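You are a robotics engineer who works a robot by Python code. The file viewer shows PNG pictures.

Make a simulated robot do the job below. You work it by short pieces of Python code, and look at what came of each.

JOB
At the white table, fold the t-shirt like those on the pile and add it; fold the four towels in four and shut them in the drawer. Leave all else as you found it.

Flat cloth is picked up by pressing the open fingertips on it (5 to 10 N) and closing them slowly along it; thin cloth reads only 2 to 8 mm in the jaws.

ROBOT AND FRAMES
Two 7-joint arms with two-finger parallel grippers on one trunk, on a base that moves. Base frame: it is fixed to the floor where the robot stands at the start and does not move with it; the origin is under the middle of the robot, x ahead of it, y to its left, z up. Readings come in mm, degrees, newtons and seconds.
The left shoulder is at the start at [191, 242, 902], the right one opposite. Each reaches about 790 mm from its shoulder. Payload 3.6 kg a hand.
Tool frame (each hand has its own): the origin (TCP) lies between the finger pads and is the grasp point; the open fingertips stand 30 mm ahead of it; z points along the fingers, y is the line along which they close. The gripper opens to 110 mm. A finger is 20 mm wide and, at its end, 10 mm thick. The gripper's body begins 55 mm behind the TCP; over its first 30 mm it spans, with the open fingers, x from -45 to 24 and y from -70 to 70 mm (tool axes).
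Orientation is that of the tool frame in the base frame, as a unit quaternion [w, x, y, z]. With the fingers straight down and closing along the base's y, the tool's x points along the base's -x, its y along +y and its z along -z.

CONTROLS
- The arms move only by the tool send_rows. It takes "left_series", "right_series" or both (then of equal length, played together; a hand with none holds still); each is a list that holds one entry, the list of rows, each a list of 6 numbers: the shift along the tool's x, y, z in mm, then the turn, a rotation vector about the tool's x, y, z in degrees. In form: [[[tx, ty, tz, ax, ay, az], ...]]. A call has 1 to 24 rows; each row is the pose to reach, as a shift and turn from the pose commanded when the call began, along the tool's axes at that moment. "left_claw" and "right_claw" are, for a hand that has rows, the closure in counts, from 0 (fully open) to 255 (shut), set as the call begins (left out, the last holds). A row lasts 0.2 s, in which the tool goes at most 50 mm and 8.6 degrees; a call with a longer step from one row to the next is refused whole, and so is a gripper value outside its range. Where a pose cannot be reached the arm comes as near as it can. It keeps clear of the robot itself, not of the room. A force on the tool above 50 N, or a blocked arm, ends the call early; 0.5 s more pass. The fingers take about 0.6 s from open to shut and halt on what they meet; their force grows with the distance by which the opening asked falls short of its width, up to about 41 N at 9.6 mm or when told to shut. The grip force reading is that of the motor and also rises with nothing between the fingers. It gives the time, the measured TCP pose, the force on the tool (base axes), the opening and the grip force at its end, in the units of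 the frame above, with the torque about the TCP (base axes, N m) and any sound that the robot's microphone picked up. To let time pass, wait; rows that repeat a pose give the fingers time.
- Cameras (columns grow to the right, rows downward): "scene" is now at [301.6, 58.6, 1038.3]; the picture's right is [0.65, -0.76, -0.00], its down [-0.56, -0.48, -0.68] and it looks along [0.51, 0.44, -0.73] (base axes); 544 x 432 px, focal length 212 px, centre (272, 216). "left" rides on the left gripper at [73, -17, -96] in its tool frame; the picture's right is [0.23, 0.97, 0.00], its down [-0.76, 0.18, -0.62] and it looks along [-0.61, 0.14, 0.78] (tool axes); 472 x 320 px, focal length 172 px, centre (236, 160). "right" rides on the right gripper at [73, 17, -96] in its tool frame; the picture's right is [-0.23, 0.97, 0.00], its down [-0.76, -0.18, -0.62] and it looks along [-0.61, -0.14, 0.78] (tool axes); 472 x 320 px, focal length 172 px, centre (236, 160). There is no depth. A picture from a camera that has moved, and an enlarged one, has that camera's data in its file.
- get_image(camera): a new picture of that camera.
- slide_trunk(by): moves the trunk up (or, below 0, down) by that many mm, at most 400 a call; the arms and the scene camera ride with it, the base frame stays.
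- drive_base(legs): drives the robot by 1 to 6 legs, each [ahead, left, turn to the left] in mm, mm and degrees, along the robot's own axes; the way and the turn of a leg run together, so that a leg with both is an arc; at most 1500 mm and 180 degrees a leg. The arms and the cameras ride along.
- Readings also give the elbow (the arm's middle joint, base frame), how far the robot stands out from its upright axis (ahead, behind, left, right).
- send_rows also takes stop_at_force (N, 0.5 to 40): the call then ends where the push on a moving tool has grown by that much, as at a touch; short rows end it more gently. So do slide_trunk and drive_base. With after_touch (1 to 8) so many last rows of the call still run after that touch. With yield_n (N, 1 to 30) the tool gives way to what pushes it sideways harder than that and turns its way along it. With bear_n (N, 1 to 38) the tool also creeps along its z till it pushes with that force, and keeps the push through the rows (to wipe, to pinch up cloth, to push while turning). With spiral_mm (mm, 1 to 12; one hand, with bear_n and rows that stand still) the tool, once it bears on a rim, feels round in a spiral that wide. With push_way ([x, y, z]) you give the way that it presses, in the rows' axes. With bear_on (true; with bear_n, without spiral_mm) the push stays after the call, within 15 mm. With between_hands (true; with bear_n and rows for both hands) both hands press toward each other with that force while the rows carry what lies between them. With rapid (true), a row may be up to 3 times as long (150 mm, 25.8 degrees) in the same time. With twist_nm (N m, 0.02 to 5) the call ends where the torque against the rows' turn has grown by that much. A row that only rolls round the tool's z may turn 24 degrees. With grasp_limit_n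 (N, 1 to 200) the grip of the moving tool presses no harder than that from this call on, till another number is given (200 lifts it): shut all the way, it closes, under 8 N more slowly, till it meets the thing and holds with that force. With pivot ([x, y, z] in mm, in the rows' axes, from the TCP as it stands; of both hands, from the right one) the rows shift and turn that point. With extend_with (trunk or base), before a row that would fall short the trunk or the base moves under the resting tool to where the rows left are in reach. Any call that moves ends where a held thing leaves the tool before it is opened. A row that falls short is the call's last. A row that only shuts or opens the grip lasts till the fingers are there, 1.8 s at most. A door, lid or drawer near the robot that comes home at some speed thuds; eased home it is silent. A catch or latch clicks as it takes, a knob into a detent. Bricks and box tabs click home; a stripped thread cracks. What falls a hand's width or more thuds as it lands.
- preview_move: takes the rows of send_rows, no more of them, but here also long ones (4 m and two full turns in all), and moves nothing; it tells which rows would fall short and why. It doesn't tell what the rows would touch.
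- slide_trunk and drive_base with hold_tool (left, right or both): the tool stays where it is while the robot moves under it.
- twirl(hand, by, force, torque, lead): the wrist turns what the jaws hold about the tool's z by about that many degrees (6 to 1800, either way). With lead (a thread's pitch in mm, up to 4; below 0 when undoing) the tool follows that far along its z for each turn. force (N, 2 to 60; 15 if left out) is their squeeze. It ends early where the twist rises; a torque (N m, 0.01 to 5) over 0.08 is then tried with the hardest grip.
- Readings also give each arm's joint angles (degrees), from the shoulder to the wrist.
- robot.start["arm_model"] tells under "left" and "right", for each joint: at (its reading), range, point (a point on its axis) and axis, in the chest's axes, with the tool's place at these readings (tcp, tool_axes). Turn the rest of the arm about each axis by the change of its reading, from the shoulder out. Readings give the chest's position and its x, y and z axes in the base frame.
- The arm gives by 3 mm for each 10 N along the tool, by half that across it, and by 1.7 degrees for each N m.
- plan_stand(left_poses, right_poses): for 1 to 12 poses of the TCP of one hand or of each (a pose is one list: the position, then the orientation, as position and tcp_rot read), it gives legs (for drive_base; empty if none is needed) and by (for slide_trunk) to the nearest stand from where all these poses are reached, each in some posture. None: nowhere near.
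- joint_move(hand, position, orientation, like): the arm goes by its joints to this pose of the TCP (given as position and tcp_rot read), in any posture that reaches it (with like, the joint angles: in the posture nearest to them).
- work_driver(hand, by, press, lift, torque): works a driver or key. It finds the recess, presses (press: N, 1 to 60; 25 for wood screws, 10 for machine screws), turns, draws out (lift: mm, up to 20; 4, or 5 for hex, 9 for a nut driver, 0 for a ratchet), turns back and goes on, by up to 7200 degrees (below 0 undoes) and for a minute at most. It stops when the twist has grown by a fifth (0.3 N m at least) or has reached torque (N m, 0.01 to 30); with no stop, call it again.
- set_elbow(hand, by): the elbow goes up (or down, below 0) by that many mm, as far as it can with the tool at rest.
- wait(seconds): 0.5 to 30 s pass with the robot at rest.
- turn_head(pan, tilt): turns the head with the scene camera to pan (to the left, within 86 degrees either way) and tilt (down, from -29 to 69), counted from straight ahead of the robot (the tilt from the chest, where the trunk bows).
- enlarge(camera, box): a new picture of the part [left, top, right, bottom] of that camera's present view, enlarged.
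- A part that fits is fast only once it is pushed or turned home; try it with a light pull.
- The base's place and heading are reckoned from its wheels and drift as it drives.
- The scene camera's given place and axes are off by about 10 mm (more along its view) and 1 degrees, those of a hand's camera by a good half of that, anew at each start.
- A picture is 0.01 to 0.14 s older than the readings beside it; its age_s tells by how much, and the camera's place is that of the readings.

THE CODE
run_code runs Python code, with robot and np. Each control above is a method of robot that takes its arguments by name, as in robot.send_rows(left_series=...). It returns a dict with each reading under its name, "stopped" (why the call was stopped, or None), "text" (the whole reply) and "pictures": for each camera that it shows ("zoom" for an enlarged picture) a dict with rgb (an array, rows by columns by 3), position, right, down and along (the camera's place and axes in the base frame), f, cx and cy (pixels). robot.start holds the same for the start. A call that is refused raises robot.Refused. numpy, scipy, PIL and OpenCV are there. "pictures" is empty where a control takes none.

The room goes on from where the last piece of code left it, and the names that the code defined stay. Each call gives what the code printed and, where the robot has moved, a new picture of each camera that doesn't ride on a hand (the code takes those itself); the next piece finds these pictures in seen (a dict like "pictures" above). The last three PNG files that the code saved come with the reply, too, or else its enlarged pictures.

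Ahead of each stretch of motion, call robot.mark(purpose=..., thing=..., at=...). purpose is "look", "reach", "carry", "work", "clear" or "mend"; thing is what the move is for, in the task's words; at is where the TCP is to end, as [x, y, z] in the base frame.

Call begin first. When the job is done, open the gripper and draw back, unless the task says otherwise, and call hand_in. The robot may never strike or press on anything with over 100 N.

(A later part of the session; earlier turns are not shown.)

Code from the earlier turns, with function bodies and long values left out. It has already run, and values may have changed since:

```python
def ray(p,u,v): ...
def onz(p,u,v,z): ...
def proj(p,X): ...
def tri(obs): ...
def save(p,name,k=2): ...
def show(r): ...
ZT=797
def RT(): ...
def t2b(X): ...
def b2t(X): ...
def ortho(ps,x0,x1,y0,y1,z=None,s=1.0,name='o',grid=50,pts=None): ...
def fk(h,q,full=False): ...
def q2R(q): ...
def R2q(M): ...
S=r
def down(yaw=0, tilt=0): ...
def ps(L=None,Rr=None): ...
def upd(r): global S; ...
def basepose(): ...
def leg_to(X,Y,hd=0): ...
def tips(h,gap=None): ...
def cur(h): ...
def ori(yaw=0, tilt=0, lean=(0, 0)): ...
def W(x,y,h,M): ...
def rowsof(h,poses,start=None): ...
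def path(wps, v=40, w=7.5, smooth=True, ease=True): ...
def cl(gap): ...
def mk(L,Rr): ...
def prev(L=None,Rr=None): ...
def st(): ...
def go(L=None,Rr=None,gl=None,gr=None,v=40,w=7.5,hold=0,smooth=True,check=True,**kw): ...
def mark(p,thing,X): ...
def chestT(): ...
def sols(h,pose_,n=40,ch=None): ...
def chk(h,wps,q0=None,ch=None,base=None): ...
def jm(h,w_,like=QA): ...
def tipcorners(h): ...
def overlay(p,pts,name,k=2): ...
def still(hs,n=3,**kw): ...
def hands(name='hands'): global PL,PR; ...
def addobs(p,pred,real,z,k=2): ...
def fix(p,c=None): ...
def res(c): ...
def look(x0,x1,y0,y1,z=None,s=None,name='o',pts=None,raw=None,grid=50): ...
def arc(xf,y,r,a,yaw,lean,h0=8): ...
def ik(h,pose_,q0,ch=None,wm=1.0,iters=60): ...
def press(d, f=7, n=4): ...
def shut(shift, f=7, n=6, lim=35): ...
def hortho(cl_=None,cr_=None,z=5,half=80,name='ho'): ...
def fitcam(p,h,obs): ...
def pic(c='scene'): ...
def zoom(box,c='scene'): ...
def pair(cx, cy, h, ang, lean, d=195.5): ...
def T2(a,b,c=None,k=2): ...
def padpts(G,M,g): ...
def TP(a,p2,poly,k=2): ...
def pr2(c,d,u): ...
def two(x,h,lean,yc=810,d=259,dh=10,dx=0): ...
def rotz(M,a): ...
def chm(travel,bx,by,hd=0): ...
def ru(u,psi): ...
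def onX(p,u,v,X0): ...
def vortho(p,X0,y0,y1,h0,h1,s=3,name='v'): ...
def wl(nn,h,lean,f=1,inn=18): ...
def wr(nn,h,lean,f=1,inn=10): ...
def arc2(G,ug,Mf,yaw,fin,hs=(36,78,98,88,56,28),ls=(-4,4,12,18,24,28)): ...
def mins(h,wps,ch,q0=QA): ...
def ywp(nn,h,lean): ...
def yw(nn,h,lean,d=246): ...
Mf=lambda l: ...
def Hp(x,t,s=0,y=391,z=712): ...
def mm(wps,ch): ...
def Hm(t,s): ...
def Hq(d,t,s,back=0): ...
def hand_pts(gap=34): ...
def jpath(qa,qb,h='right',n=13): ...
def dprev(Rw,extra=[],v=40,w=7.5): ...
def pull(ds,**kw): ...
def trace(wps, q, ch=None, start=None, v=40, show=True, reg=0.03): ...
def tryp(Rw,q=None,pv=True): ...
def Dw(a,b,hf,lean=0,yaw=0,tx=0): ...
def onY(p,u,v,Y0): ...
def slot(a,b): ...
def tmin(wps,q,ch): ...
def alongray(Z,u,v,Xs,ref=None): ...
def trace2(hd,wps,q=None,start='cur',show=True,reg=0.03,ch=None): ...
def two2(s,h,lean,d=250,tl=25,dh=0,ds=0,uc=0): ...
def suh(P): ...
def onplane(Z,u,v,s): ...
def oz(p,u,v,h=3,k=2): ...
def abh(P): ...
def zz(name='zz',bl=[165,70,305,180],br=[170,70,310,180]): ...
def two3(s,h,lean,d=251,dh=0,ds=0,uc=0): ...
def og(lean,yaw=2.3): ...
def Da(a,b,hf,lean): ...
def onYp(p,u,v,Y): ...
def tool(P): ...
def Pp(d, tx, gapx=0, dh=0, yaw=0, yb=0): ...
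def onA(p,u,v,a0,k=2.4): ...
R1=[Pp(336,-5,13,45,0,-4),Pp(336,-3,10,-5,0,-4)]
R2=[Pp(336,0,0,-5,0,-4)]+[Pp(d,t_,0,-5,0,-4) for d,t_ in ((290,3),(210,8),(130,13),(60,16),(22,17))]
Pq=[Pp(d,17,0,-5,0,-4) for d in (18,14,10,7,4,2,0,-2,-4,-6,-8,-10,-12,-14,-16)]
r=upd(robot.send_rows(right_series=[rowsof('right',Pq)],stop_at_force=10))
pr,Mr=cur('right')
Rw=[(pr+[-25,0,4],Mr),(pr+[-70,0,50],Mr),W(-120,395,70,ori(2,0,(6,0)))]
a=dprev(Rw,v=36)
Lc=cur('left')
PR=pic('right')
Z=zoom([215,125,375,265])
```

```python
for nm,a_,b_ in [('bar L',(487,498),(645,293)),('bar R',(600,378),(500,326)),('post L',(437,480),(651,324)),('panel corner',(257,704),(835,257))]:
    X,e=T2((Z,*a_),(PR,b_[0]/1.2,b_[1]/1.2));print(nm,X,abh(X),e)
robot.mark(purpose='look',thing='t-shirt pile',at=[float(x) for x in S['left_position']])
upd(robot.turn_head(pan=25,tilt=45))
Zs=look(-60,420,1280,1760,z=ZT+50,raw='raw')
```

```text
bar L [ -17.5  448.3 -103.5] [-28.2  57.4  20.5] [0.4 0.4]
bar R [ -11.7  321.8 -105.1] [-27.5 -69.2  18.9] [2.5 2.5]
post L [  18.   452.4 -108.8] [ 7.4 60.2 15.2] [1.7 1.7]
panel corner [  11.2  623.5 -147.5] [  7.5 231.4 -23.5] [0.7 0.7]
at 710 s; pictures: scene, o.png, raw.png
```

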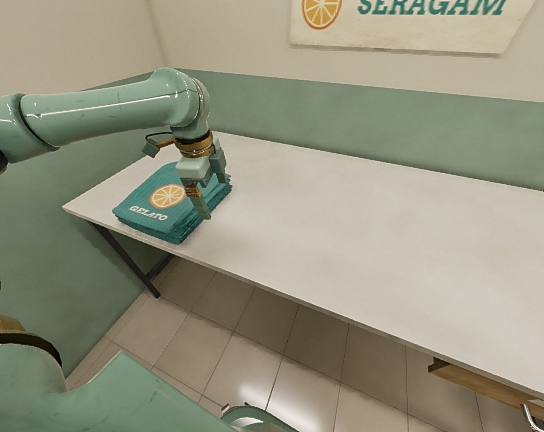

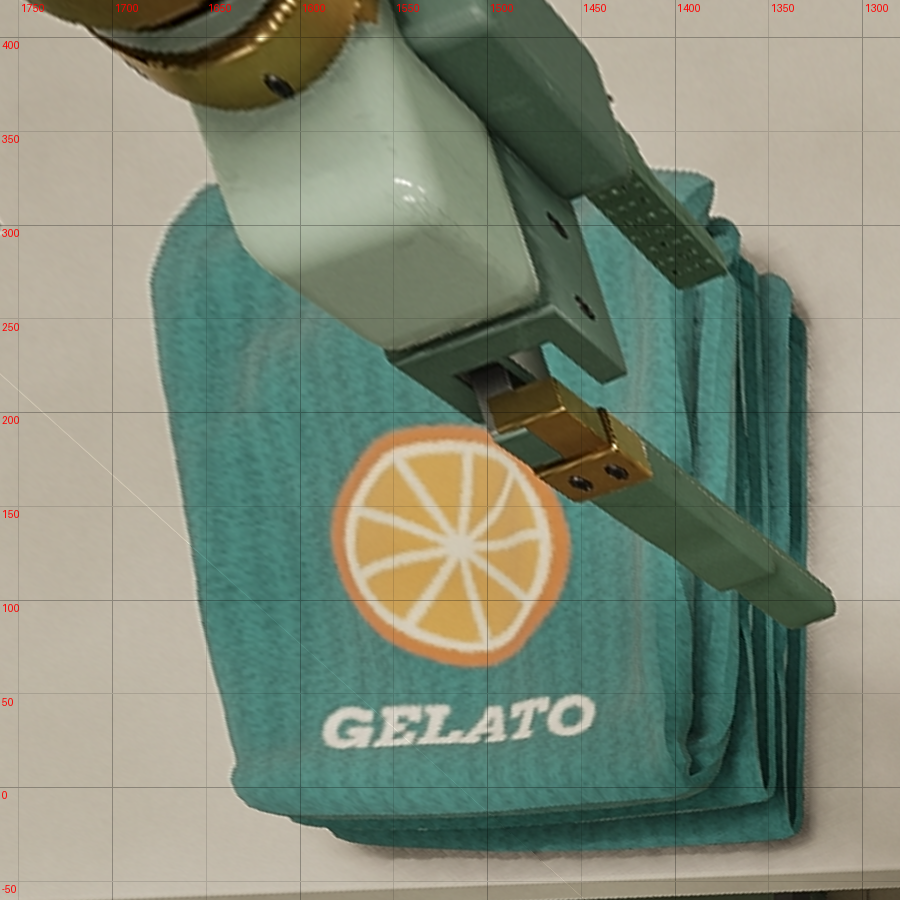

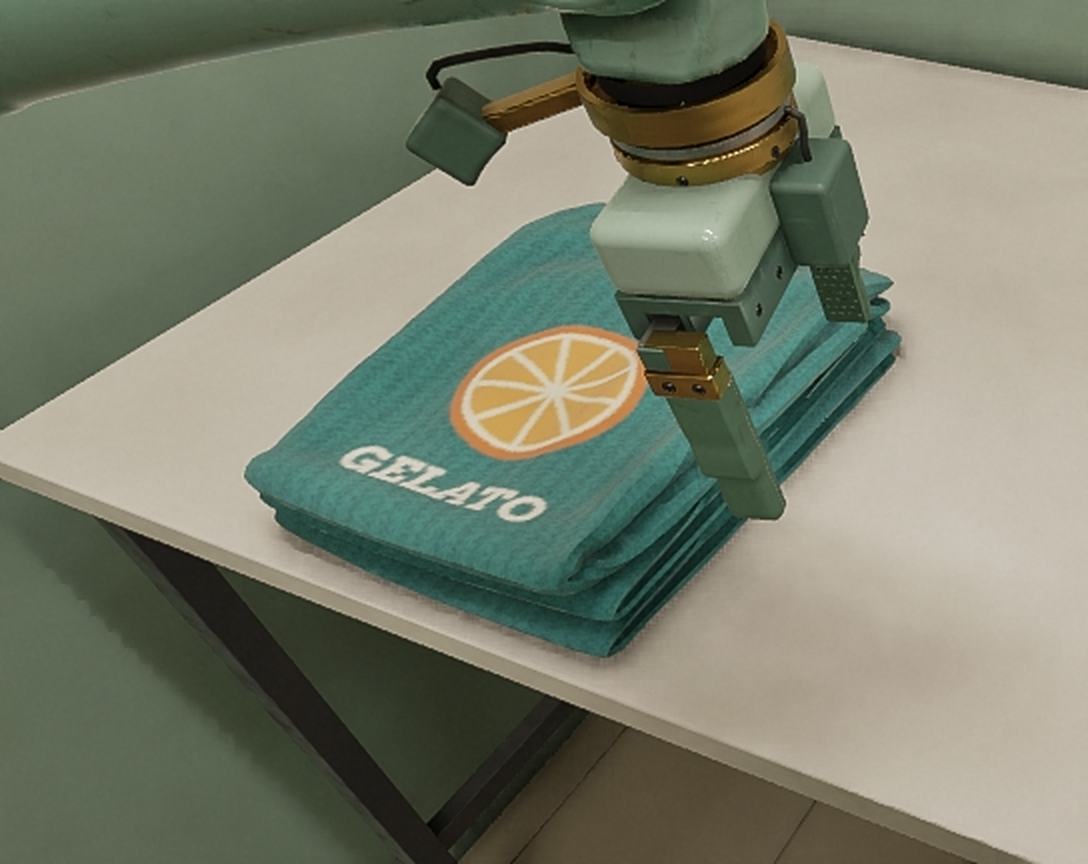

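Request:
hand_in()

```text
Handed in.
```

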